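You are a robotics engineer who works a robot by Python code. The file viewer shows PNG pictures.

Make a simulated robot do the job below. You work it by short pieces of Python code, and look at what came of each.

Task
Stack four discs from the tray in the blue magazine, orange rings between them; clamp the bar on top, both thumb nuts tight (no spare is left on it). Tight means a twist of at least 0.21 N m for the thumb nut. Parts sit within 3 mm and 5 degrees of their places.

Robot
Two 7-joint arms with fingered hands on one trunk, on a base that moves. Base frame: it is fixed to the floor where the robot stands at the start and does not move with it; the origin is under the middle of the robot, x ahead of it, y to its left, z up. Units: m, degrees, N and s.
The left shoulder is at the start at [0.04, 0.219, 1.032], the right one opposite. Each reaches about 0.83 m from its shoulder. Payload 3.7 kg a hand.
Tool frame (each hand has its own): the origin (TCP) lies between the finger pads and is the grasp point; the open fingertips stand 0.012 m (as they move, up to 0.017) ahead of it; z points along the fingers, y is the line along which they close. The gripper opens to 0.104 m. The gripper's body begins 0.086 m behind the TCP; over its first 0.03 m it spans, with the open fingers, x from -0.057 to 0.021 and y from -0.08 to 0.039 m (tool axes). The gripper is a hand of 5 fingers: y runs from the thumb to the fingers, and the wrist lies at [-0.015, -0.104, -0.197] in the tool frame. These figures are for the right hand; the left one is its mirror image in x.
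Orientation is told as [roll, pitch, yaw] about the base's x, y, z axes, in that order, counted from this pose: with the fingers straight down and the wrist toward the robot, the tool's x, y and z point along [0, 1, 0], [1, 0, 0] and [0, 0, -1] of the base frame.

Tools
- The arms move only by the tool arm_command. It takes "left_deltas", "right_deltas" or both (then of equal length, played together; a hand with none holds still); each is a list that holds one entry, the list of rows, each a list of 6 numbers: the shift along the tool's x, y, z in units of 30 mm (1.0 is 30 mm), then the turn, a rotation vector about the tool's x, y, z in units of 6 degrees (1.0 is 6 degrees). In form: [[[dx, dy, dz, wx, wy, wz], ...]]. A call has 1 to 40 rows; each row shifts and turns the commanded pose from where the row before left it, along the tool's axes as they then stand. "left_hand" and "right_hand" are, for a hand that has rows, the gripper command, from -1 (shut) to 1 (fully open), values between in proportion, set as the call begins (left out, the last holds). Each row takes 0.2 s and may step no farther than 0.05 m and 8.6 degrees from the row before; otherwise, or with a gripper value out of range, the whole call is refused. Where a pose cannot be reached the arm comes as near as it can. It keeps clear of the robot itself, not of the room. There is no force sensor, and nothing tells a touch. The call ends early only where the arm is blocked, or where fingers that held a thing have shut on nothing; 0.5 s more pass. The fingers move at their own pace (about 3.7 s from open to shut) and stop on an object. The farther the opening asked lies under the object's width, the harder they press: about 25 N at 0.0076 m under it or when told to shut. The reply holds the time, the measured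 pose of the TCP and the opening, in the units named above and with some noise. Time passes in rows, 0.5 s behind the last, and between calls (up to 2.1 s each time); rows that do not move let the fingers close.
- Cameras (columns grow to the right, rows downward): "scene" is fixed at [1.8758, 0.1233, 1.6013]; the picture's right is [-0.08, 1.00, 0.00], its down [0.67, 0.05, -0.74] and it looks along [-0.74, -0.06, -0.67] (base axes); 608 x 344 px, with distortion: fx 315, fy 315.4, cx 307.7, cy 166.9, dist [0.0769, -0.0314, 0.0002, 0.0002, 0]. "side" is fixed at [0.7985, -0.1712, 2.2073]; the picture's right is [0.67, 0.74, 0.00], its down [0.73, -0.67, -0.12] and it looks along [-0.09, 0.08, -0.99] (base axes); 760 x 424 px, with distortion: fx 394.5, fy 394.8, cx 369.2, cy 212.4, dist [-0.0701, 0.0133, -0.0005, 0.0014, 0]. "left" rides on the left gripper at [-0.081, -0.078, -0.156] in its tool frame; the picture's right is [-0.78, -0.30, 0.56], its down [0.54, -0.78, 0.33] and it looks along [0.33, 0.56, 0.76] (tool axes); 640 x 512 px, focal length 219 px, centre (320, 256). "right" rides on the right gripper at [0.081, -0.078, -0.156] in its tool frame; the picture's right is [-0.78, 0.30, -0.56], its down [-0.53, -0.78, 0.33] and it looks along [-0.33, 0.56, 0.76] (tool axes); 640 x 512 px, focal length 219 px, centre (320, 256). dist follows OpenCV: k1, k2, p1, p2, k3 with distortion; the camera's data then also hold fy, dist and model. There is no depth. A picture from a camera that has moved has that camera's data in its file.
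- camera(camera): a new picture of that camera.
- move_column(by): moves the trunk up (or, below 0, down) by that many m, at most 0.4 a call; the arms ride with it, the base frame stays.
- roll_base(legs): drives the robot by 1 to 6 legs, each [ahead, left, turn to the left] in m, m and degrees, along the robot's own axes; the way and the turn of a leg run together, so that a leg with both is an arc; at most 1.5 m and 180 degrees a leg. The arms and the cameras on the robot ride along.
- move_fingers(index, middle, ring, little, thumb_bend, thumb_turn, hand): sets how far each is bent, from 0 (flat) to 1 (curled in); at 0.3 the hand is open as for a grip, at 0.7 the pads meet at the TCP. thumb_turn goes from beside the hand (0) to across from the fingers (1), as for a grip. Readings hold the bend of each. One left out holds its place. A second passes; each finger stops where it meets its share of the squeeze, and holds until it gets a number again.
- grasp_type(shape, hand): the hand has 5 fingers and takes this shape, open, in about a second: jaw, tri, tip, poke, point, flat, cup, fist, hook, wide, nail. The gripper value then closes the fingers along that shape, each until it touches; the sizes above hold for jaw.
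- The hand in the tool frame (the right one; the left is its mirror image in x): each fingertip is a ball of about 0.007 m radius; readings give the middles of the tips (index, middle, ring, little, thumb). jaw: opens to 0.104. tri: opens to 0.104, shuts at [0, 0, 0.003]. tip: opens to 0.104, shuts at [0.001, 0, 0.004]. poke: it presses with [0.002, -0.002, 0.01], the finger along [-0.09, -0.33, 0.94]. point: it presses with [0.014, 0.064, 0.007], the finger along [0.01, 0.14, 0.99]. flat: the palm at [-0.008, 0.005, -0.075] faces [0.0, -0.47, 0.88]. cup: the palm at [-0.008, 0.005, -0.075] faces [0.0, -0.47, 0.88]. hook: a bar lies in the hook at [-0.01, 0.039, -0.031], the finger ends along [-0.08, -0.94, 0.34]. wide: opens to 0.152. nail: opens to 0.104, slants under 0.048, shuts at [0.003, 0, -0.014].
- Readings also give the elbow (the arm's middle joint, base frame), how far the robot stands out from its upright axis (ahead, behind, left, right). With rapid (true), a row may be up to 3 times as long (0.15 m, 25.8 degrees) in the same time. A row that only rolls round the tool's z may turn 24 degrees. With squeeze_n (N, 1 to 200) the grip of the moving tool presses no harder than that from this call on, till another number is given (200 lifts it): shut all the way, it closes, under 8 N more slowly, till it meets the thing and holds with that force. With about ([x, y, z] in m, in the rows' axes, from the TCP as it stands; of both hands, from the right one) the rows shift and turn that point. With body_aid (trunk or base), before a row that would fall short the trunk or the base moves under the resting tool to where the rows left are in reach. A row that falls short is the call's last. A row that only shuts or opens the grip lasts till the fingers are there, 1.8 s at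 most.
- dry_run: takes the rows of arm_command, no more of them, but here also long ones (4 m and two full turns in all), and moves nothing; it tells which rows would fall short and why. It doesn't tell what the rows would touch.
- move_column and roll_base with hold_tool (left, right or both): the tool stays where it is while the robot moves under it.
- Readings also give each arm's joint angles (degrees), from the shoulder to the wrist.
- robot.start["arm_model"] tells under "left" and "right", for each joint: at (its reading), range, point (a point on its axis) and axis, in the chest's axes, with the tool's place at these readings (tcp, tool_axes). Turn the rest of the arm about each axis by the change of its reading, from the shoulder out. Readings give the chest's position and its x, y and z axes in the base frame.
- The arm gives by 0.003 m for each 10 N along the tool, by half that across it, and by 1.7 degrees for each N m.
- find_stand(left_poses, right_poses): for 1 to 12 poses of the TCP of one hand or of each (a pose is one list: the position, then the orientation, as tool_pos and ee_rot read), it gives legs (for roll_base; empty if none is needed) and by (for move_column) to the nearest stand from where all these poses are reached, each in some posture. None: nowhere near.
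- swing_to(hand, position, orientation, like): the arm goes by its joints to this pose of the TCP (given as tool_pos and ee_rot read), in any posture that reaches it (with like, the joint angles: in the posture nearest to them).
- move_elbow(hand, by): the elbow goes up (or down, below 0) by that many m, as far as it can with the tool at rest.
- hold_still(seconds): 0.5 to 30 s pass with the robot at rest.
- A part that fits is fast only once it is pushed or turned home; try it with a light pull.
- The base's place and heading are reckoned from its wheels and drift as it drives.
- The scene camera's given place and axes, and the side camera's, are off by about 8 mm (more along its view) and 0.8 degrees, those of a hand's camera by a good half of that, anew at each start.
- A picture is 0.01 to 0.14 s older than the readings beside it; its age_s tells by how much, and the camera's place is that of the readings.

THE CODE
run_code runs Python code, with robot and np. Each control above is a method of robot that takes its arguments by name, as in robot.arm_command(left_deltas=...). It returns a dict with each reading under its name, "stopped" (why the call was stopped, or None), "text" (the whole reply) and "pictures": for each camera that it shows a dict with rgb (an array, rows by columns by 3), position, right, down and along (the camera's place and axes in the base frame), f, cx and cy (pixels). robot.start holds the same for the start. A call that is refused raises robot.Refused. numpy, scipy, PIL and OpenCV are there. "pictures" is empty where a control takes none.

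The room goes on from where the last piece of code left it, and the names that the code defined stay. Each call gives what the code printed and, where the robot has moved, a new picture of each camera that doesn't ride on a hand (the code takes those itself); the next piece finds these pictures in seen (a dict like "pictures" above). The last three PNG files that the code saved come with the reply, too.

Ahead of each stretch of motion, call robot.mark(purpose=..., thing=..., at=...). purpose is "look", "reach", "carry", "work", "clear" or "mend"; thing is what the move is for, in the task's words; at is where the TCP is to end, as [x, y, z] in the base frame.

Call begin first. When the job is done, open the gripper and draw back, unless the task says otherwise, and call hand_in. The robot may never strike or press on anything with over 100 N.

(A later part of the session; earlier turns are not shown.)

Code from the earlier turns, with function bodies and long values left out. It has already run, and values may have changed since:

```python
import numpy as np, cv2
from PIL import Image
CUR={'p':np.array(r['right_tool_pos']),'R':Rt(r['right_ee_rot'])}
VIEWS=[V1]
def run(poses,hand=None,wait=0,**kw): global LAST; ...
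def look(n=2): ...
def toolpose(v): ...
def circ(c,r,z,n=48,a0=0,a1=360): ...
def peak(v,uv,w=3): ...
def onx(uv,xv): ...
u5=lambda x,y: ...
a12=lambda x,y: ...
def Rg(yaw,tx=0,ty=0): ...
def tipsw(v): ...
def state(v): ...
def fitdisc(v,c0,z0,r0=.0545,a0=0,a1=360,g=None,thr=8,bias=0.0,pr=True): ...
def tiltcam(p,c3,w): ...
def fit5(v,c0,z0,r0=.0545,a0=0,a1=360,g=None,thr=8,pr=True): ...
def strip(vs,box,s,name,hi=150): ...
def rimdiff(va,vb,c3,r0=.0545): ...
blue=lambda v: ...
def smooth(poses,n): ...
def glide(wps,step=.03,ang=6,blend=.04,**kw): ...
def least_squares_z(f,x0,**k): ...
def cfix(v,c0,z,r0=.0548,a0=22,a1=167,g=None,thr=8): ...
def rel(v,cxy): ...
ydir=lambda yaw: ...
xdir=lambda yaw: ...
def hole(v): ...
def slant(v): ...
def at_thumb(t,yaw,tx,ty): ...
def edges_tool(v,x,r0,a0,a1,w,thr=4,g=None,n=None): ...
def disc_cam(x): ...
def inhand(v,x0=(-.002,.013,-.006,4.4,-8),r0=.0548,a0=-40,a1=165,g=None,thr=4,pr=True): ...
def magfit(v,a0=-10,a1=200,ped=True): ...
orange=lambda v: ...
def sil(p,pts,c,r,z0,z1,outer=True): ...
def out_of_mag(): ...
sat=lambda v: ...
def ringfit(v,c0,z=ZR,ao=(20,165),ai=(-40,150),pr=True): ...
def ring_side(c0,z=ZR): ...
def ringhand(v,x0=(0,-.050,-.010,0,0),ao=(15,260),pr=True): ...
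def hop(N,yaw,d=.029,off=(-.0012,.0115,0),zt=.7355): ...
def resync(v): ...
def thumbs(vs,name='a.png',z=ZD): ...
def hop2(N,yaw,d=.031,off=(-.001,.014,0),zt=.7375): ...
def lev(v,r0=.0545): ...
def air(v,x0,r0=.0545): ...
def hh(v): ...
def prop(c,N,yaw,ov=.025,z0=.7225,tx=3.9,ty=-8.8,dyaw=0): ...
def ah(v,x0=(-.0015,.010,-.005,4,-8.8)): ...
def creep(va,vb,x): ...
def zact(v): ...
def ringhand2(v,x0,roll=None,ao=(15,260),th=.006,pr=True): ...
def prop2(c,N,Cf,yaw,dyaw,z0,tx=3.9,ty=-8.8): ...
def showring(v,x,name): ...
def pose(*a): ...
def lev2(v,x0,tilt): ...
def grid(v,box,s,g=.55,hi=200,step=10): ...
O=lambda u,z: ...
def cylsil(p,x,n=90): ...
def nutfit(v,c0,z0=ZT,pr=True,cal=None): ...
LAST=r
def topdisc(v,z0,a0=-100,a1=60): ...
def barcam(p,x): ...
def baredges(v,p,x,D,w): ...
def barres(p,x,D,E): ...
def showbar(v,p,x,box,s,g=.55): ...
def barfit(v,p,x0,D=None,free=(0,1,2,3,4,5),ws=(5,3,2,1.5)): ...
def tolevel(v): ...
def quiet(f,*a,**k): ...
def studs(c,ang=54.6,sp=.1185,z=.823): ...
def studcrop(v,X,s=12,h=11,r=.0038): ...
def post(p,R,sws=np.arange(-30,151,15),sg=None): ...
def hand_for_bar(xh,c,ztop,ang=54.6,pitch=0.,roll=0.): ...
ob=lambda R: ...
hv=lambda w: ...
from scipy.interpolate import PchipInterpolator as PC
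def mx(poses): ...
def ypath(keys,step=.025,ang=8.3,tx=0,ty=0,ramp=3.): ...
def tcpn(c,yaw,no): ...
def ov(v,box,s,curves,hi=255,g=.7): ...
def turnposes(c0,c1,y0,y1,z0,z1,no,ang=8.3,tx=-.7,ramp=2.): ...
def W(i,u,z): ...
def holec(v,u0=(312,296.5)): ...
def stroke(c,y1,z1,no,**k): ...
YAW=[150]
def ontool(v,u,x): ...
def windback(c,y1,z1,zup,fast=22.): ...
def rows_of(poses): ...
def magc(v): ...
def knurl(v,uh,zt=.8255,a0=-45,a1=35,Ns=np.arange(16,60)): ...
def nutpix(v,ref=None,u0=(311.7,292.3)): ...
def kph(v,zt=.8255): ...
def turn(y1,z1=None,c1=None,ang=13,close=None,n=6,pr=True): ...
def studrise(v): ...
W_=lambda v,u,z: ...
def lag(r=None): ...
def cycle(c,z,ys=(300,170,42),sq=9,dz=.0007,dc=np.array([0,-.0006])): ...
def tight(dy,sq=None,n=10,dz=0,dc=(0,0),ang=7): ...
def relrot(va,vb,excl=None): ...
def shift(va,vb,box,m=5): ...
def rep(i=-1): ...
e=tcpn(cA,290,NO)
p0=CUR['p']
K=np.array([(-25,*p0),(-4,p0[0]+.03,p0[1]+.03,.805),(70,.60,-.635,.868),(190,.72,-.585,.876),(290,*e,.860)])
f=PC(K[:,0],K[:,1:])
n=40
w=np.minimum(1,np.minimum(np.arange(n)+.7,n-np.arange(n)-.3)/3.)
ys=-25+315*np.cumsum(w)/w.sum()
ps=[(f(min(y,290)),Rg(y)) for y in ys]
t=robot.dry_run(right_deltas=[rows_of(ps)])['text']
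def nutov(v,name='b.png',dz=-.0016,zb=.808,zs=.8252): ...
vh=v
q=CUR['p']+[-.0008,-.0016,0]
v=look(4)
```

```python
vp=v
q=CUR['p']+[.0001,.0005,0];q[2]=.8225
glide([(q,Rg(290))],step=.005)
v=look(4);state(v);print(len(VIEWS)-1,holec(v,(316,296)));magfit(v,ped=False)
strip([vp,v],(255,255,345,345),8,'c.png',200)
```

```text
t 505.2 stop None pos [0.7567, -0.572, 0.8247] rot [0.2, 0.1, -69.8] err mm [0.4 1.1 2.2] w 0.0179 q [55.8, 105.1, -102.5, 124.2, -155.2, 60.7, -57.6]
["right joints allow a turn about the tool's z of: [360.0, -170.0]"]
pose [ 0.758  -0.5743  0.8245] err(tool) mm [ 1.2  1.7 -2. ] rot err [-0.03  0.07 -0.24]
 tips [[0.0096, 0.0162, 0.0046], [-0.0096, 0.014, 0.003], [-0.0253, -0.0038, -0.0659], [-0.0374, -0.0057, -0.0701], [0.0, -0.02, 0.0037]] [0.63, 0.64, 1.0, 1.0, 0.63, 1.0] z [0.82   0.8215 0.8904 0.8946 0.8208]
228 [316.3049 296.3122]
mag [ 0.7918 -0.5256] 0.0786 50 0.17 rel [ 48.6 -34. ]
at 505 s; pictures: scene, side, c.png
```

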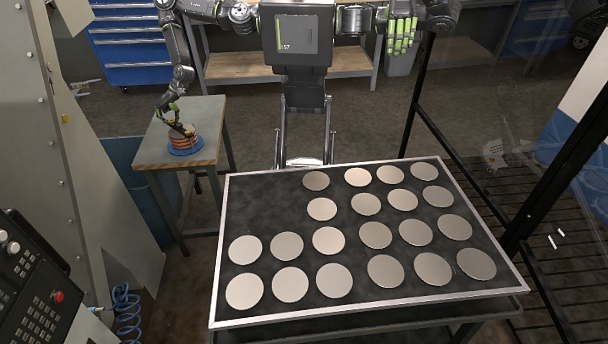

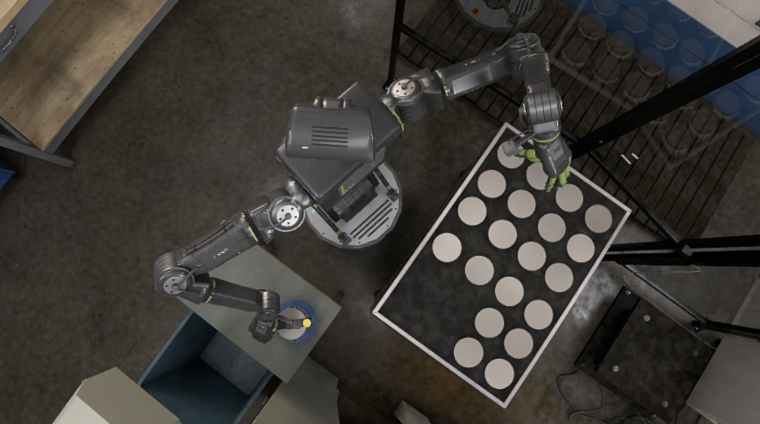

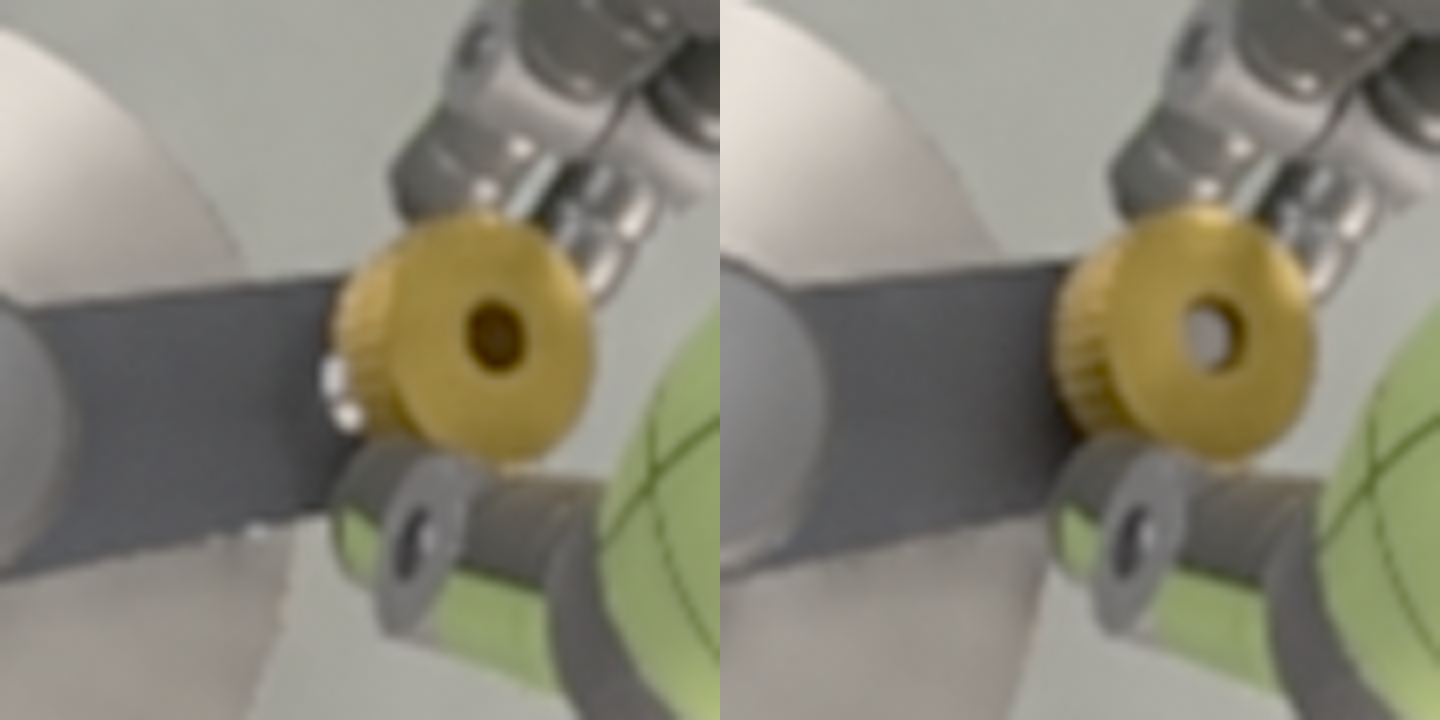

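```python
vp=v
robot.mark(purpose="work",thing="second thumb nut",at=[0.7568,-0.5717,0.821])
cA=np.array([.7567,-.5717])
ps=stroke(cA,22,.8222,np.array([0,-.0008]),ang=14,tx=0);t=robot.dry_run(right_deltas=[rows_of(ps)])['text'];assert t.startswith('every'),t
print(mx(ps));run(ps);YAW[0]=22
v1=look(4);state(v1);print(len(VIEWS)-1,nutpix(v1),lag());magfit(v1,ped=False)
glide([(CUR['p']+[0,0,.0055],CUR['R'])],step=.008)
v=look(4);state(v);print(nutpix(v),studrise(vp),studrise(v1),studrise(v))
strip([vp,v1,v],(275,260,345,345),7,'c.png',200)
```

```text
(np.float64(0.24997055987884753), np.float64(13.673469390000001))
t 509.8 stop None pos [0.7576, -0.5716, 0.8221] rot [-0.1, 0.0, 22.0] err mm [ 0.2 -0.2 -0.1] w 0.0178 q [54.7, 110.2, -104.6, 99.2, -17.4, 24.0, 84.4]
["right joints allow a turn about the tool's z of: [170.0, -360.0]"]
pose [ 0.7568 -0.5713  0.8244] err(tool) mm [ 0.3 -0.5 -2.2] rot err [-0.04 -0.19 -0.04]
 tips [[0.0075, 0.0159, 0.0039], [-0.0095, 0.0159, 0.0038], [-0.0253, -0.0038, -0.0659], [-0.0374, -0.0057, -0.0701], [0.0, -0.0182, 0.0032]] [0.63, 0.63, 1.0, 1.0, 0.64, 1.0] z [0.8205 0.8207 0.8904 0.8947 0.8212]
229 [316.325 295.8  ] -1.0
mag [ 0.7905 -0.5245] 0.0787 58 0.36 rel [30.7 48.8]
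t 511.0 stop None pos [0.7561, -0.5724, 0.825] rot [0.1, 0.1, 22.2] err mm [-1.3 -1.  -2.7] w 0.0178 q [54.1, 110.6, -103.9, 99.7, -17.9, 24.1, 84.8]
["right joints allow a turn about the tool's z of: [170.0, -360.0]"]
pose [ 0.7572 -0.5727  0.8257] err(tool) mm [-1.2 -0.7  2.1] rot err [ 0.08 -0.04 -0.09]
 tips [[0.0075, 0.0159, 0.0039], [-0.0095, 0.0159, 0.0038], [-0.0253, -0.0038, -0.0659], [-0.0374, -0.0057, -0.0701], [0.0006, -0.0188, 0.0032]] [0.63, 0.63, 1.0, 1.0, 0.63, 1.0] z [0.8217 0.8218 0.8916 0.8958 0.8225]
[315.45 295.55] (array([315.0755, 296.7754]), array([-0.37,  0.98]), array([-1.12,  1.09]), np.float64(23.0625)) (array([316.4431, 296.7618]), array([0.12, 0.96]), array([-0.49,  1.03]), np.float64(23.875)) (array([315.2469, 296.6515]), array([-0.2,  1.1]), array([-0.68,  0.94]), np.float64(22.4375))
at 511 s; pictures: scene, side, c.png
```

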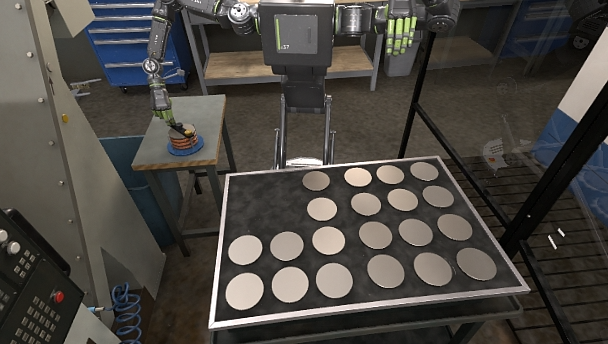

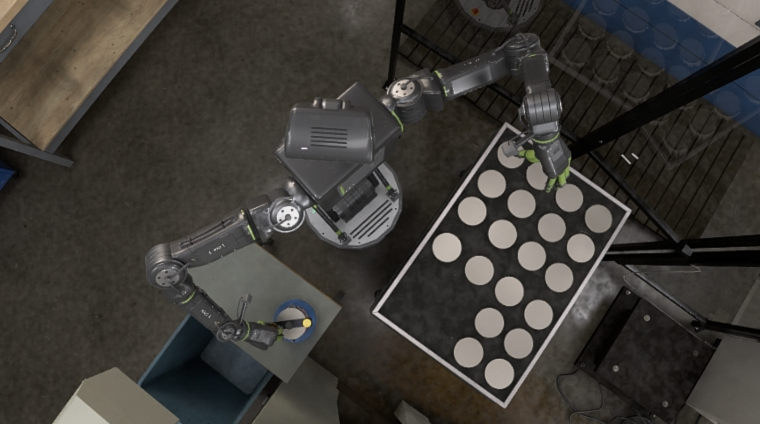

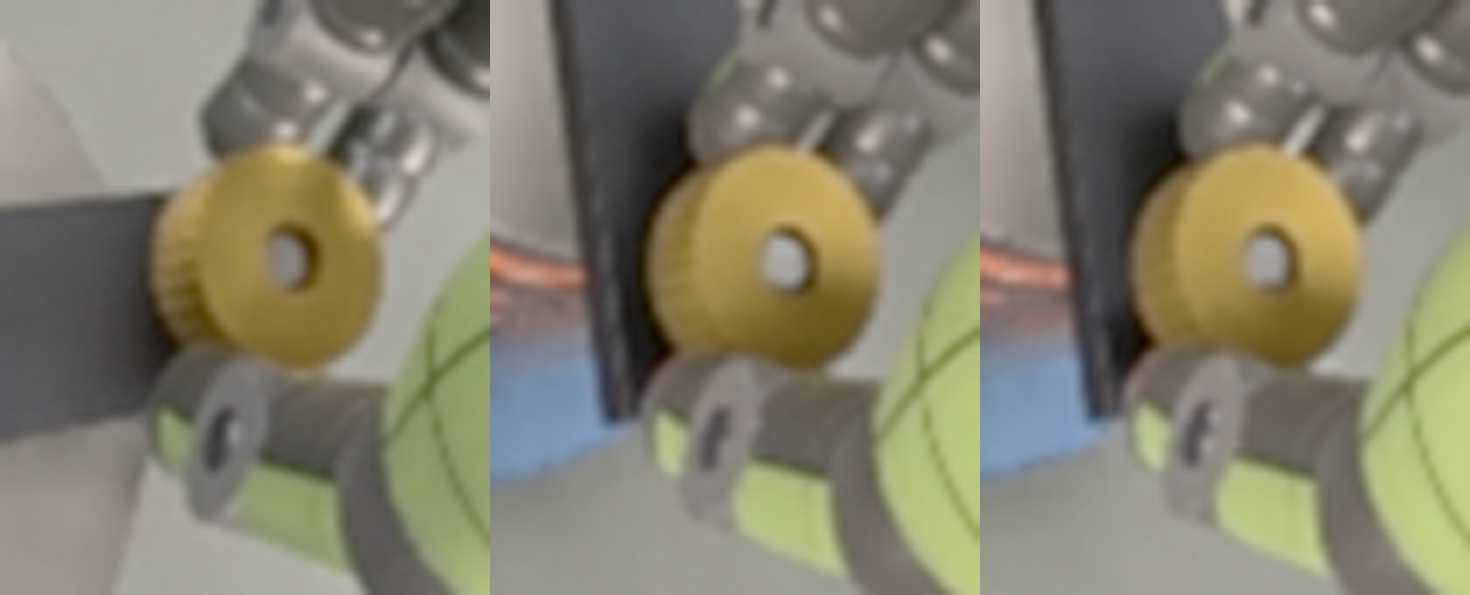

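```python
cA=np.array([.7566,-.5718])
vs=cycle(cA,.8248,ys=(292,22),dz=.0008,dc=np.array([.0003,.0003]));print(nutpix(vs[0]),nutpix(vs[1]),zact(vs[0]))
assert abs(lag())<2.8
vs2=cycle(cA,.8240,ys=(292,22),dz=.0008,dc=np.array([.0003,.0003]));print(nutpix(vs2[0]),nutpix(vs2[1]),zact(vs2[0]))
strip(vs+vs2,(285,260,345,340),6,'c.png',200)
```

```text
t 521.0 stop None pos [0.7567, -0.5714, 0.8234] rot [0.4, -0.1, 21.7] err mm [-0.2  0.1 -0.6] w 0.0192 q [53.2, 110.2, -103.8, 99.0, -15.4, 24.3, 83.1]
["right joints allow a turn about the tool's z of: [170.0, -360.0]"]
pose [ 0.7571 -0.5727  0.8247] err(tool) mm [-1.2 -0.2 -0.7] rot err [-0.04  0.37  0.26]
 tips [[0.0088, 0.0165, 0.0034], [-0.0087, 0.0176, 0.0047], [-0.0256, -0.0033, -0.0657], [-0.0369, -0.0047, -0.0715], [-0.0004, -0.019, 0.0035]] [0.62, 0.63, 1.0, 1.0, 0.62, 1.0] z [0.8214 0.82   0.8903 0.896  0.8212]
232 [0.5248, -0.0288, 1.1911]
   lag 0.5 (array([0.3 , 0.97]), array([-0.16,  0.67]), np.float64(27.75))
[315.95  295.175] [316.075 294.925] 0.824530758369197
t 531.1 stop None pos [0.7572, -0.572, 0.8238] rot [0.4, -0.2, 21.4] err mm [ 0.3 -0.5  0.6] w 0.0187 q [50.2, 110.1, -102.1, 99.2, -11.4, 23.8, 79.9]
["right joints allow a turn about the tool's z of: [170.0, -360.0]"]
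pose [ 0.7567 -0.5711  0.8244] err(tool) mm [ 0.5 -0.  -1.2] rot err [-0.16  0.37  0.55]
 tips [[0.009, 0.0164, 0.0043], [-0.0085, 0.0174, 0.0037], [-0.025, -0.004, -0.0645], [-0.0375, -0.0046, -0.0708], [-0.0012, -0.0195, 0.0032]] [0.62, 0.62, 1.0, 1.0, 0.62, 1.0] z [0.8202 0.8207 0.8887 0.8949 0.8211]
234 [0.524, -0.0296, 1.1904]
   lag 1.4 (array([0.56, 0.76]), array([0.13, 0.42]), np.float64(29.75))
[315.575 294.55 ] [315.7 295.3] 0.8245020792253483
at 531 s; pictures: scene, side, c.png
```

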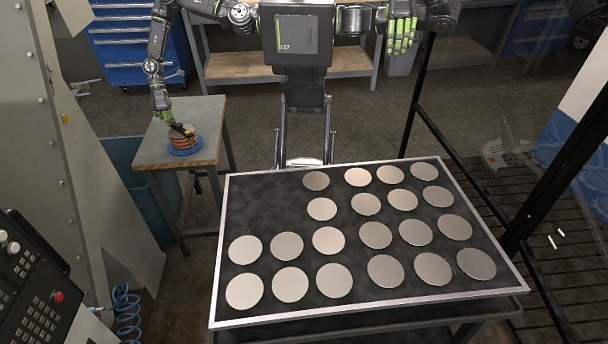

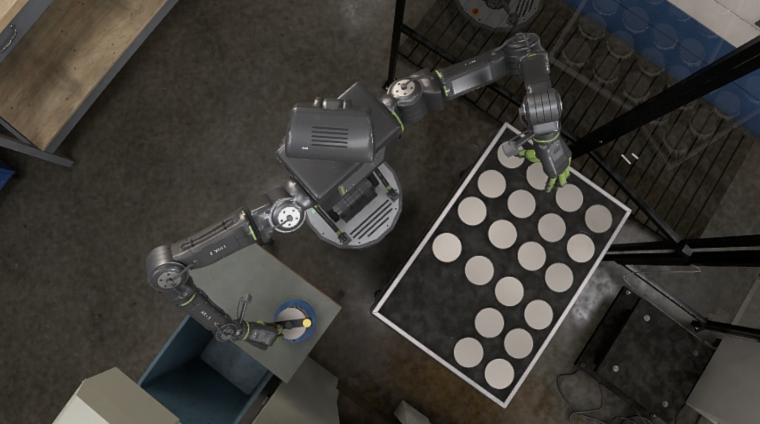

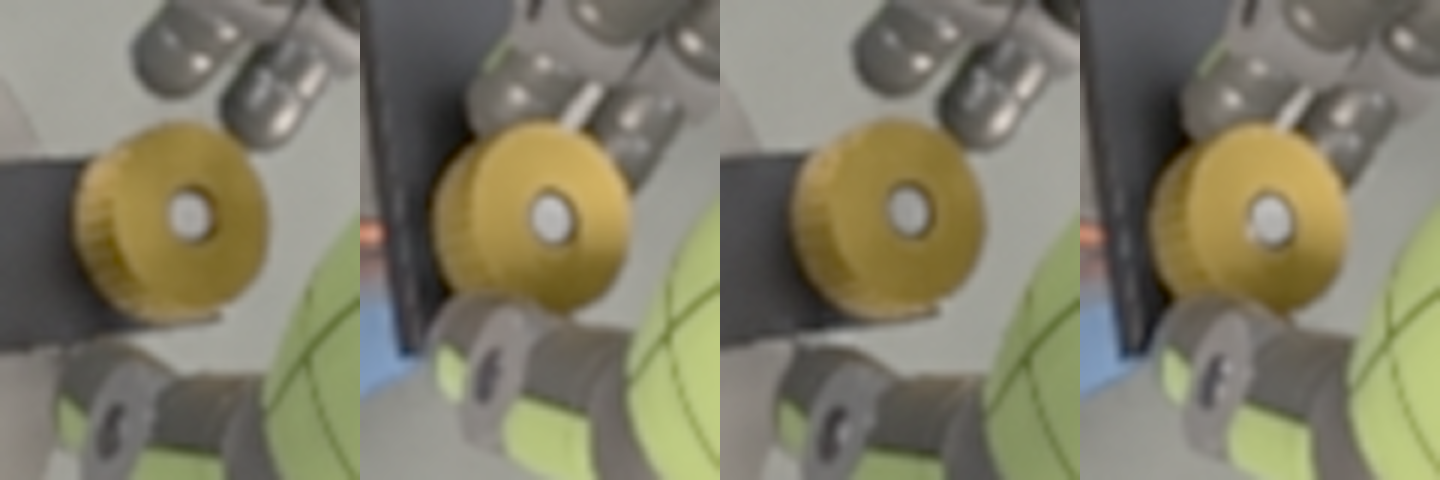

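```python
vs=cycle(cA,.8222,ys=(292,22),dz=.0008,dc=np.array([.0003,.0003]));print(nutpix(vs[0]),nutpix(vs[1]),zact(vs[0]))
assert abs(lag())<2.8
vs2=cycle(cA,.8213,ys=(292,110,22),dz=.0008,dc=np.array([.0003,.0003]));print([nutpix(w) for w in vs2],zact(vs2[0]))
strip(vs+vs2,(285,260,345,340),5,'c.png',200)
```

```text
t 541.2 stop None pos [0.7566, -0.5739, 0.8228] rot [0.1, 0.1, 21.6] err mm [-0.3 -2.4  1.4] w 0.0209 q [48.2, 109.8, -100.8, 99.0, -9.8, 23.5, 78.4]
["right joints allow a turn about the tool's z of: [170.0, -360.0]"]
pose [ 0.7565 -0.5749  0.8238] err(tool) mm [-3.  -1.7 -2.4] rot err [ 0.1  -0.05  0.43]
 tips [[0.0092, 0.0185, 0.0039], [-0.0086, 0.0176, 0.0037], [-0.0247, -0.0039, -0.0657], [-0.0363, -0.0054, -0.0698], [0.0004, -0.0183, 0.0031]] [0.61, 0.63, 1.0, 1.0, 0.62, 1.0] z [0.8199 0.8201 0.8896 0.8937 0.8208]
236 [0.5244, -0.0289, 1.1902]
   lag -0.1 (array([0.67, 0.8 ]), array([0.23, 0.44]), np.float64(31.0))
[314.95 293.55] [314.95  293.675] 0.82314114063637
t 550.1 stop None pos [0.758, -0.5723, 0.8222] rot [0.1, -0.2, 109.9] err mm [ 1.1 -0.8  1.4] w 0.0208 q [41.1, 89.5, -75.9, 73.7, -51.3, 83.2, 40.8]
["right joints allow a turn about the tool's z of: [260.0, -350.0]"]
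pose [ 0.7579 -0.5707  0.8237] err(tool) mm [-1.2  0.4 -2.9] rot err [-0.26  0.03  0.14]
 tips [[0.008, 0.0159, 0.0036], [-0.0089, 0.0152, 0.0024], [-0.0255, -0.0052, -0.0653], [-0.037, -0.0053, -0.0696], [-0.0011, -0.0193, 0.0026]] [0.62, 0.64, 1.0, 1.0, 0.62, 1.0] z [0.8202 0.8214 0.889  0.8933 0.821 ]
238 [0.5251, -0.0286, 1.1924]
   lag 0.7 (array([-0.15, -0.13]), array([-0.54, -0.85]), np.float64(37.625))
t 552.1 stop None pos [0.7569, -0.574, 0.8222] rot [0.2, -0.1, 21.8] err mm [ 0.  -2.5  1.7] w 0.0213 q [39.7, 109.2, -95.7, 98.9, 0.7, 23.4, 69.6]
["right joints allow a turn about the tool's z of: [170.0, -280.0]"]
pose [ 0.7568 -0.5734  0.8225] err(tool) mm [-1.7 -0.8 -2. ] rot err [0.05 0.12 0.2 ]
 tips [[0.0084, 0.0175, 0.0047], [-0.0091, 0.0162, 0.0035], [-0.0255, -0.0052, -0.0653], [-0.037, -0.0053, -0.0696], [0.0003, -0.0181, 0.0022]] [0.62, 0.63, 1.0, 1.0, 0.62, 1.0] z [0.8178 0.8189 0.8877 0.892  0.8203]
239 [0.5246, -0.0286, 1.1926]
   lag -0.7 (array([0.5 , 1.12]), array([-0.01,  0.6 ]), np.float64(39.1875))
[array([314.575, 294.675]), array([314.7, 295.3]), array([314.575, 293.925])] 0.8233022131596552
at 552 s; pictures: scene, side, c.png
```

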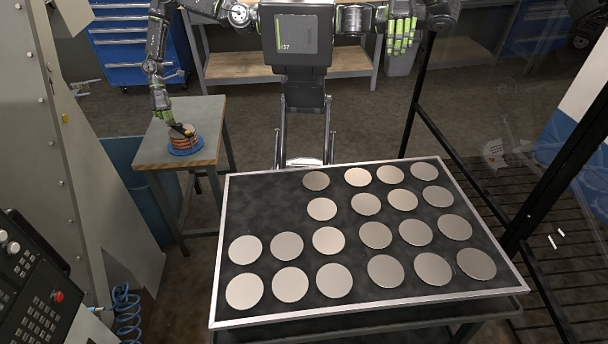

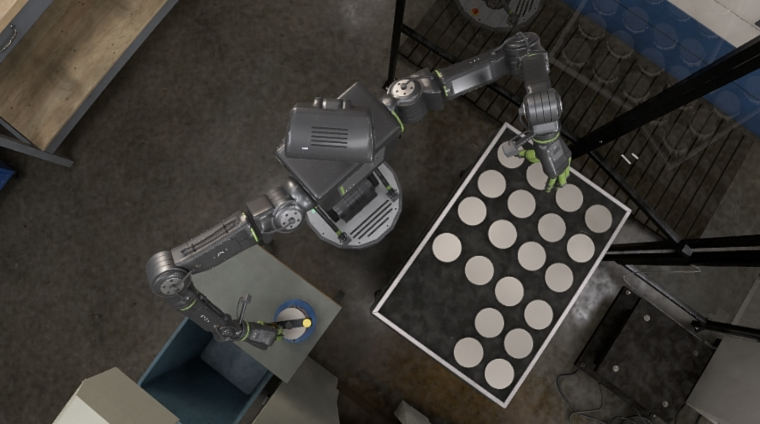

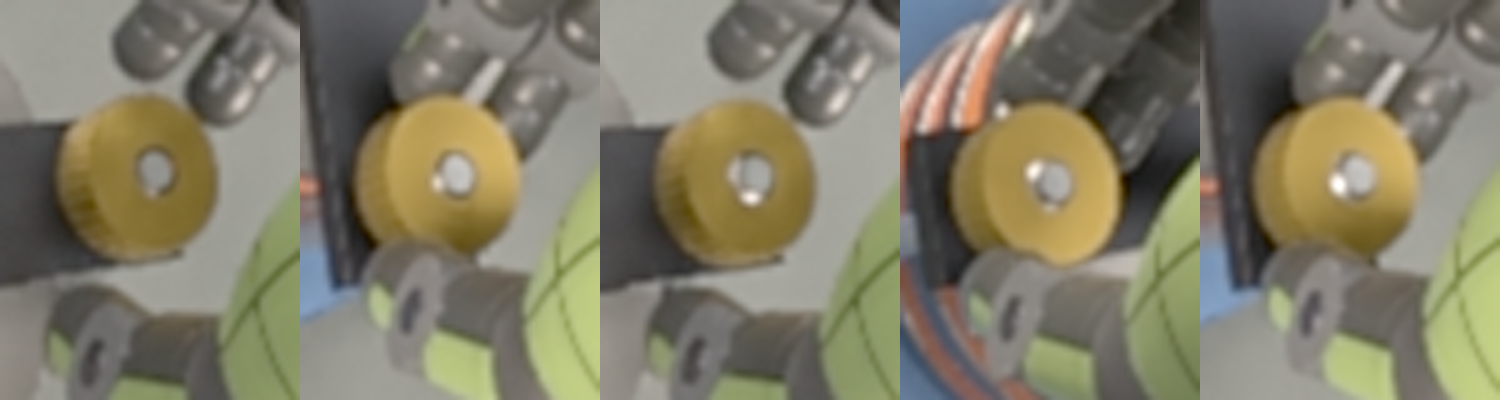

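```python
ps=windback(cA,292,.8187,.834);t=robot.dry_run(right_deltas=[rows_of(ps)])['text'];assert t.startswith('every'),t
run(ps,hand=hv(.036));YAW[0]=292;v=look(6);state(v);kph(v,.8215);T=[v]
for i,dy in enumerate((45,28.1,28.1,28.1,28.1)):
    v=tight(dy,sq=11 if i==0 else None,ang=12);rep()
    if abs(lag())>1.9: break
strip(T[-4:],(285,265,340,340),7,'c.png',190)
```

```text
t 556.5 stop None pos [0.7554, -0.5727, 0.8212] rot [0.1, 0.3, -68.0] err mm [-1.2 -0.9  2.5] w 0.0376 q [30.2, 104.8, -82.9, 124.1, -157.4, 56.5, -50.5]
["right joints allow a turn about the tool's z of: [360.0, -10.0]"]
pose [ 0.7555 -0.5715  0.8199] err(tool) mm [-1.  -0.7 -1.2] rot err [ 0.29 -0.05  0.  ]
 tips [[0.0086, 0.0254, 0.0039], [-0.0086, 0.0258, 0.0037], [-0.0247, -0.0072, -0.0547], [-0.0363, -0.0083, -0.0621], [-0.0003, -0.0257, 0.003]] [0.56, 0.56, 0.95, 0.96, 0.55, 1.0] z [0.8158 0.8161 0.8746 0.8821 0.817 ]
hole [314.95  294.175] knurl amp 1.76 phase -98
t 559.2 stop None pos [0.7556, -0.5723, 0.8214] rot [0.1, 0.4, -112.7] err mm [-1.  -0.5  2.7] w 0.0198 q [35.4, 93.7, -74.4, 116.6, -128.8, 84.7, -30.5]
["right joints allow a turn about the tool's z of: [360.0, -50.0]"]
pose [ 0.7553 -0.5718  0.8209] err(tool) mm [-1.2  0.5 -2.2] rot err [ 0.45 -0.03 -0.24]
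 tips [[0.0095, 0.0175, 0.0043], [-0.0074, 0.0162, 0.0041], [-0.025, -0.0035, -0.066], [-0.037, -0.0059, -0.0693], [0.0001, -0.0189, 0.0028]] [0.62, 0.63, 1.0, 1.0, 0.62, 1.0] z [0.8165 0.8167 0.887  0.8903 0.8183]
241 yaw 247 lag 0.9
hole [314.7   294.425] knurl amp 2.02 phase -50
     thumb [0.5 0.6] index [-0.7  0.4]
t 560.3 stop None pos [0.7559, -0.5715, 0.8216] rot [-0.1, 0.0, -140.8] err mm [-0.7  0.3  2.9] w 0.0198 q [37.9, 87.9, -70.5, 105.9, -112.7, 94.9, -15.8]
["right joints allow a turn about the tool's z of: [360.0, -80.0]"]
pose [ 0.7563 -0.5718  0.8216] err(tool) mm [-0.2  0.2 -2.9] rot err [-0.02 -0.19  0.03]
 tips [[0.0091, 0.0156, 0.0042], [-0.0074, 0.0162, 0.0041], [-0.025, -0.0035, -0.066], [-0.0373, -0.0056, -0.0715], [0.0001, -0.0189, 0.0028]] [0.63, 0.64, 1.0, 1.0, 0.62, 1.0] z [0.8174 0.8175 0.8877 0.8932 0.8188]
242 yaw 218.9 lag 0.8
hole [315.325 294.925] knurl amp 1.55 phase 138
     thumb [0.7 1.2] index [-0.4  0.8]
t 561.7 stop None pos [0.7559, -0.5708, 0.8204] rot [-0.3, -0.3, -168.9] err mm [-0.7  1.   1.7] w 0.0196 q [38.8, 84.6, -67.5, 93.8, -97.4, 99.0, -1.3]
["right joints allow a turn about the tool's z of: [340.0, -110.0]"]
pose [ 0.7556 -0.5723  0.8217] err(tool) mm [ 0.3  1.1 -3. ] rot err [-0.17 -0.34 -0.2 ]
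 tips [[0.0091, 0.0156, 0.0042], [-0.0099, 0.0148, 0.0035], [-0.025, -0.0035, -0.066], [-0.0373, -0.0056, -0.0715], [-0.0043, -0.0194, 0.0032]] [0.63, 0.65, 1.0, 1.0, 0.62, 1.0] z [0.8175 0.8183 0.8879 0.8934 0.8185]
243 yaw 190.8 lag 3.9
hole [315.075 295.3  ] knurl amp 0.3 phase 55
     thumb [5.7 0.2] index [-0.6  0.2]
at 562 s; pictures: scene, side, c.png
```

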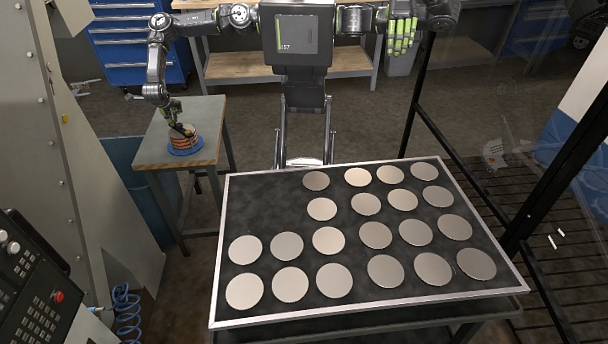

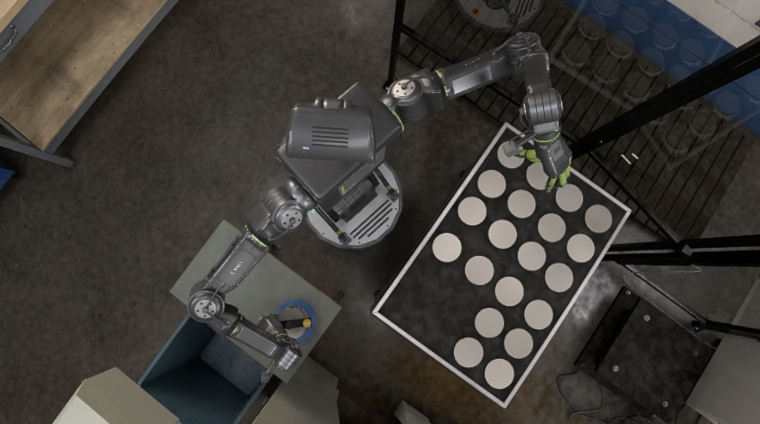

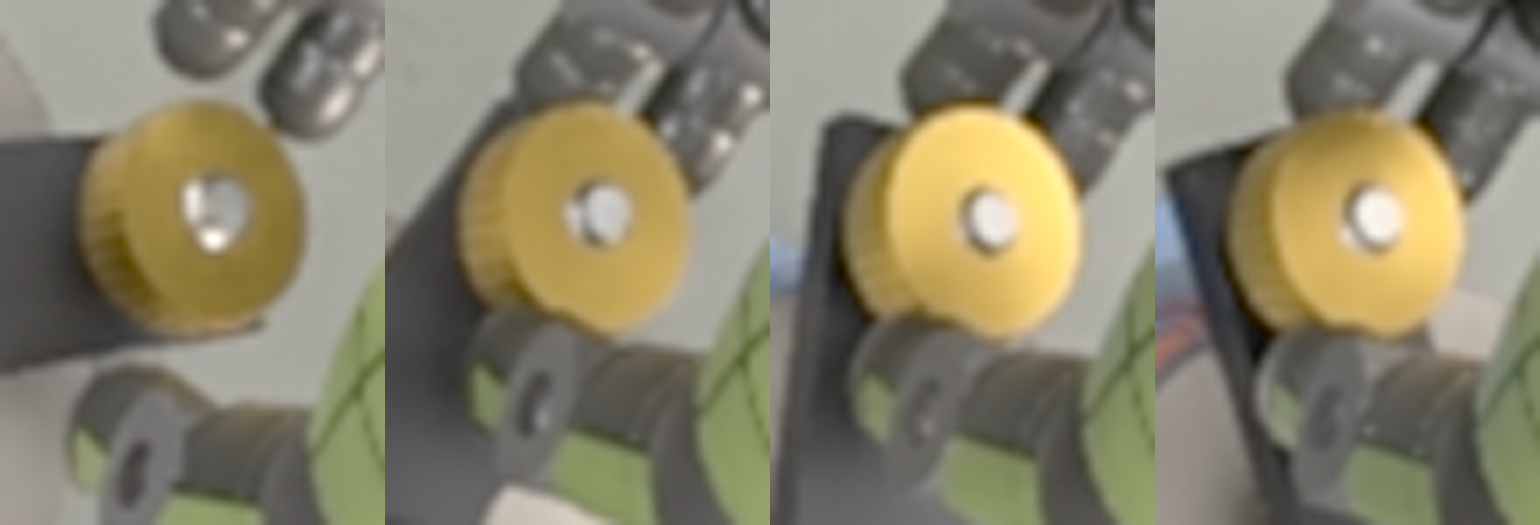

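```python
def kseg(v,zt=.8215):
    u=nutpix(v);o=[]
    for a0,a1 in((-70,-20),(-40,10),(-10,40),(15,65)):
        Ns,F=knurl(v,u,zt,a0,a1,[32]);o.append(f"{abs(F[0]):.1f}@{np.degrees(np.angle(F[0])):.0f}")
    print('     ribs',*o)
kseg(v)
for k in range(3):
    v=tight(4,sq=25 if k==0 else None);rep();kseg(v)
    if lag()<0: break
strip(T[-4:],(285,265,340,340),7,'c.png',200)
```

```text
ribs 0.4@-10 0.8@-4 1.4@137 0.4@42
t 562.8 stop None pos [0.7565, -0.57, 0.8201] rot [-0.5, 0.0, -172.9] err mm [-0.1  1.8  1.4] w 0.0151 q [38.8, 84.3, -67.1, 92.2, -95.1, 99.1, 0.9]
["right joints allow a turn about the tool's z of: [340.0, -110.0]"]
pose [ 0.7567 -0.5709  0.821 ] err(tool) mm [-0.9 -0.2 -2.3] rot err [-0.06 -0.52 -0.3 ]
 tips [[0.0098, 0.0161, 0.0035], [-0.0112, 0.0133, 0.0029], [-0.025, -0.0035, -0.066], [-0.0373, -0.0056, -0.0715], [-0.0027, -0.0181, 0.0019]] [0.63, 0.66, 1.0, 1.0, 0.62, 1.0] z [0.8175 0.8182 0.8872 0.8929 0.8191]
244 yaw 186.8 lag 2.0
hole [314.325 294.55 ] knurl amp 0.19 phase 154
     thumb [-8. -8.] index [-1.1  0.4]
     ribs 0.6@80 0.6@118 0.9@-79 0.5@-131
t 563.7 stop None pos [0.7564, -0.5695, 0.8203] rot [-0.3, 0.0, -176.9] err mm [-0.2  2.3  1.6] w 0.014 q [38.8, 84.1, -66.8, 90.8, -93.1, 99.3, 3.2]
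["right joints allow a turn about the tool's z of: [330.0, -120.0]"]
pose [ 0.7569 -0.5709  0.8216] err(tool) mm [-0.9 -0.4 -2.9] rot err [-0.08 -0.39 -0.48]
 tips [[0.0099, 0.0152, 0.0041], [-0.0086, 0.0136, 0.0028], [-0.025, -0.0035, -0.066], [-0.0373, -0.0056, -0.0715], [-0.0029, -0.0177, 0.0026]] [0.63, 0.66, 1.0, 1.0, 0.62, 1.0] z [0.8174 0.8188 0.8877 0.8933 0.819 ]
245 yaw 182.8 lag 3.6
hole [313.45 294.55] knurl amp 0.32 phase 122
     thumb [-8.  -6.8] index [-2.4  0.1]
     ribs 0.6@-155 0.4@168 0.9@53 1.1@27
t 564.6 stop None pos [0.7564, -0.5704, 0.8201] rot [-0.6, 0.1, 179.2] err mm [-0.2  1.4  1.4] w 0.0141 q [38.6, 84.1, -66.5, 89.3, -90.7, 99.0, 5.0]
["right joints allow a turn about the tool's z of: [330.0, -120.0]"]
pose [ 0.757  -0.5702  0.8225] err(tool) mm [-1.6 -0.3 -3.7] rot err [ 0.03 -0.7  -0.39]
 tips [[0.0076, 0.0163, 0.004], [-0.0086, 0.0136, 0.0028], [-0.025, -0.0035, -0.066], [-0.0373, -0.0056, -0.0715], [-0.0012, -0.0176, 0.0034]] [0.63, 0.66, 1.0, 1.0, 0.62, 1.0] z [0.8184 0.8198 0.8888 0.8944 0.8191]
246 yaw 178.8 lag 0.7
hole [312.575 294.55 ] knurl amp 0.22 phase 54
     thumb [ 3.6 -3. ] index [-0.1  1.4]
     ribs 0.2@20 0.4@16 0.2@127 0.4@-29
at 565 s; pictures: scene, side, c.png
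```

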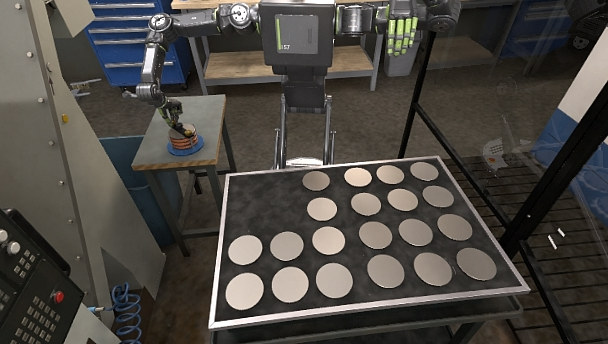

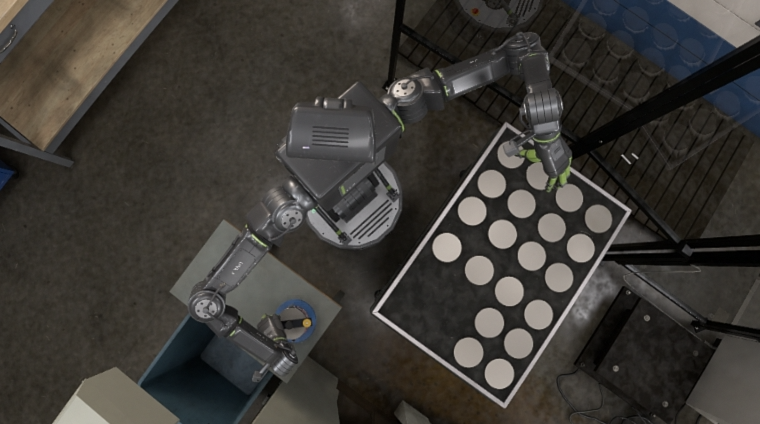

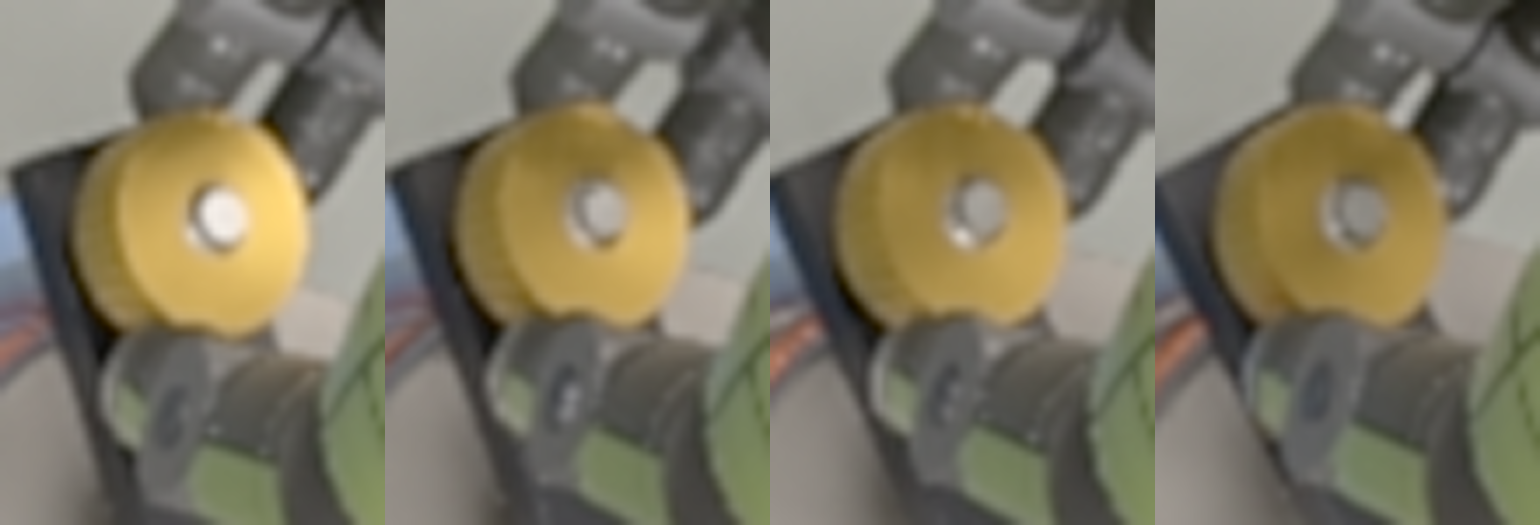

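```python
for k in range(4):
    v=tight(4.5,dc=(0,.0002));kseg(v)
    if lag()<-2.5 or LAST['right_gripper_width']<.012: break
strip(T[-4:],(285,265,340,340),7,'c.png',200)
```

```text
t 565.3 stop None pos [0.7567, -0.5703, 0.8201] rot [-0.5, -0.2, 174.6] err mm [0.1 1.3 1.4] w 0.0141 q [38.6, 83.7, -66.2, 87.4, -88.4, 99.2, 7.5]
["right joints allow a turn about the tool's z of: [330.0, -130.0]"]
pose [ 0.7571 -0.5694  0.8217] err(tool) mm [-2.3 -0.3 -3. ] rot err [-0.23 -0.64 -0.4 ]
 tips [[0.0076, 0.0163, 0.004], [-0.0086, 0.0136, 0.0028], [-0.025, -0.0035, -0.066], [-0.0373, -0.0056, -0.0715], [-0.0012, -0.0176, 0.0034]] [0.63, 0.66, 1.0, 1.0, 0.62, 1.0] z [0.8177 0.8191 0.888  0.8936 0.8183]
247 yaw 174.3 lag 0.7
hole [312.575 294.425] knurl amp 0.33 phase 67
     ribs 0.5@109 0.6@85 0.6@-44 0.7@5
t 565.9 stop None pos [0.7563, -0.5686, 0.8209] rot [-0.6, 0.1, 170.5] err mm [-0.3  2.8  2.2] w 0.0147 q [38.4, 83.9, -65.9, 86.0, -86.1, 98.6, 9.8]
["right joints allow a turn about the tool's z of: [320.0, -130.0]"]
pose [ 0.7571 -0.5687  0.8227] err(tool) mm [-2.8 -0.  -3.9] rot err [ 0.03 -0.64 -0.65]
 tips [[0.0076, 0.0163, 0.004], [-0.0086, 0.0136, 0.0028], [-0.025, -0.0035, -0.066], [-0.0373, -0.0056, -0.0715], [-0.0012, -0.0176, 0.0034]] [0.62, 0.67, 1.0, 1.0, 0.62, 1.0] z [0.8186 0.82   0.8889 0.8946 0.8193]
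248 yaw 169.8 lag 0.7
hole [312.7  294.05] knurl amp 0.76 phase -48
     ribs 0.1@-50 0.7@-51 0.5@-54 0.5@178
t 566.5 stop None pos [0.7566, -0.5687, 0.8209] rot [-0.5, -0.1, 166.3] err mm [0.  2.5 2.2] w 0.0148 q [38.3, 83.7, -65.6, 84.4, -84.0, 98.5, 12.0]
["right joints allow a turn about the tool's z of: [320.0, -130.0]"]
pose [ 0.7573 -0.57    0.8207] err(tool) mm [-1.3 -0.4 -2. ] rot err [-0.07 -0.52 -0.92]
 tips [[0.0075, 0.0165, 0.0035], [-0.0086, 0.0136, 0.0028], [-0.025, -0.0035, -0.066], [-0.0373, -0.0056, -0.0715], [-0.0012, -0.0176, 0.0034]] [0.62, 0.66, 1.0, 1.0, 0.62, 1.0] z [0.8172 0.818  0.8869 0.8926 0.8173]
249 yaw 165.3 lag 0.6
hole [312.7  294.05] knurl amp 0.52 phase -31
     ribs 0.4@-38 0.4@-54 0.5@-35 0.1@-80
t 567.3 stop None pos [0.75, -0.5711, 0.8202] rot [-0.1, -0.5, 161.0] err mm [-6.6 -0.1  1.5] w 0.0109 q [37.6, 84.0, -65.7, 82.9, -81.3, 98.0, 15.0]
["right joints allow a turn about the tool's z of: [310.0, -140.0]"]
pose [ 0.7484 -0.5698  0.8206] err(tool) mm [ 1.6  8.2 -1.8] rot err [-0.8  -0.   -0.26]
 tips [[0.006, 0.0085, 0.0026], [-0.0084, 0.0081, 0.0022], [-0.025, -0.0035, -0.066], [-0.0373, -0.0056, -0.0715], [0.016, 0.0104, -0.0078]] [0.7, 0.7, 1.0, 1.0, 0.76, 0.95] z [0.8182 0.8186 0.8866 0.8921 0.8286]
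250 yaw 160.8 lag -17.2
hole [309.95 304.3 ] knurl amp 0.26 phase -157
     ribs 0.2@156 0.2@-174 0.4@-114 0.6@-28
at 568 s; pictures: scene, side, c.png
```

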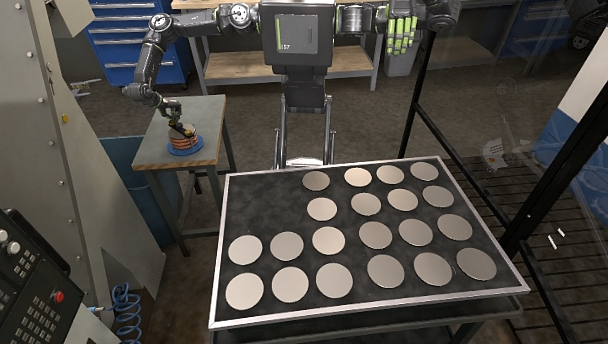

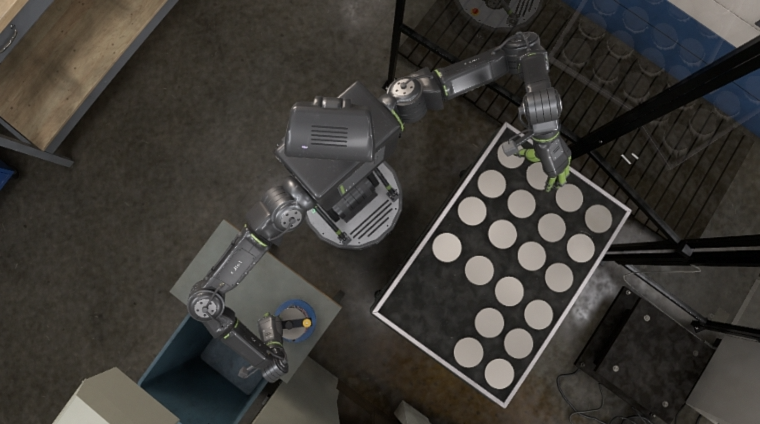

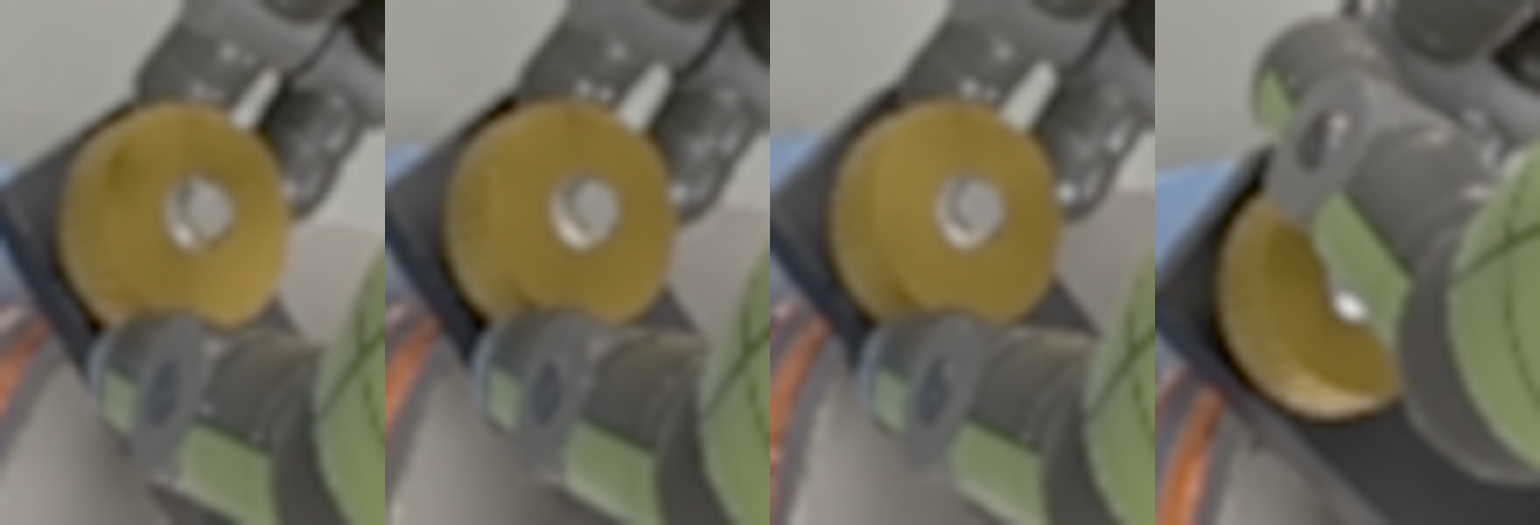

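```python
robot.mark(purpose="mend",thing="second thumb nut",at=[0.7568,-0.5717,0.820])
p0=CUR['p'].copy();R_=CUR['R'].copy()
run([(p0+[0,0,d],R_) for d in(.004,.009,.013,.016)],hand=hv(.037))
v=look(6);state(v)
cA=np.array([.7570,-.5718])
ps=windback(cA,275,.8178,.836)[2:];t=robot.dry_run(right_deltas=[rows_of(ps)])['text'];assert t.startswith('every'),t
assert LAST['right_gripper_width']>.033
run(ps);YAW[0]=275
v2=look(10);state(v2);kph(v2,.8215);kseg(v2);magfit(v2,ped=False);T=[v2];print(len(VIEWS)-1,rel(v2,W_(v2,nutpix(v2),.822)[:2])*1e3)
strip([v,v2],(265,255,345,345),9,'c.png',200)
```

```text
t 569.0 stop None pos [0.7548, -0.5719, 0.8369] rot [-0.1, 0.0, 161.1] err mm [-1.8 -0.9  2.2] w 0.0389 q [38.7, 85.5, -64.5, 84.3, -80.9, 99.8, 15.3]
["right joints allow a turn about the tool's z of: [310.0, -290.0]"]
pose [ 0.7556 -0.5726  0.837 ] err(tool) mm [ 1.9  0.4 -2.3] rot err [ 0.05 -0.21 -0.35]
 tips [[0.0077, 0.027, 0.0042], [-0.0087, 0.0265, 0.0039], [-0.0246, -0.0065, -0.0563], [-0.0366, -0.0081, -0.0626], [0.0, -0.0268, 0.0024]] [0.55, 0.56, 0.95, 0.96, 0.54, 1.0] z [0.8328 0.8331 0.8934 0.8998 0.8347]
t 571.5 stop None pos [0.7543, -0.5724, 0.8199] rot [0.1, 0.1, -84.5] err mm [-2.7 -0.6  2.1] w 0.0373 q [34.4, 100.5, -81.9, 122.9, -147.0, 68.9, -44.0]
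["right joints allow a turn about the tool's z of: [360.0, -20.0]"]
pose [ 0.7546 -0.5722  0.8212] err(tool) mm [-2.5  0.1 -3.4] rot err [ 0.2   0.04 -0.43]
 tips [[0.0077, 0.027, 0.0042], [-0.0087, 0.0265, 0.0039], [-0.0246, -0.0065, -0.0563], [-0.0366, -0.0081, -0.0626], [-0.0002, -0.0263, 0.003]] [0.55, 0.56, 0.95, 0.96, 0.55, 1.0] z [0.8169 0.8172 0.8775 0.8838 0.8183]
hole [313.7  294.55] knurl amp 1.63 phase -72
     ribs 0.4@-45 0.9@-83 2.3@-72 0.9@-74
mag [ 0.7904 -0.5238] 0.0787 55 0.22 rel [ 40.2 -44.7]
252 [ 2.8246 -0.7924]
at 572 s; pictures: scene, side, c.png
```

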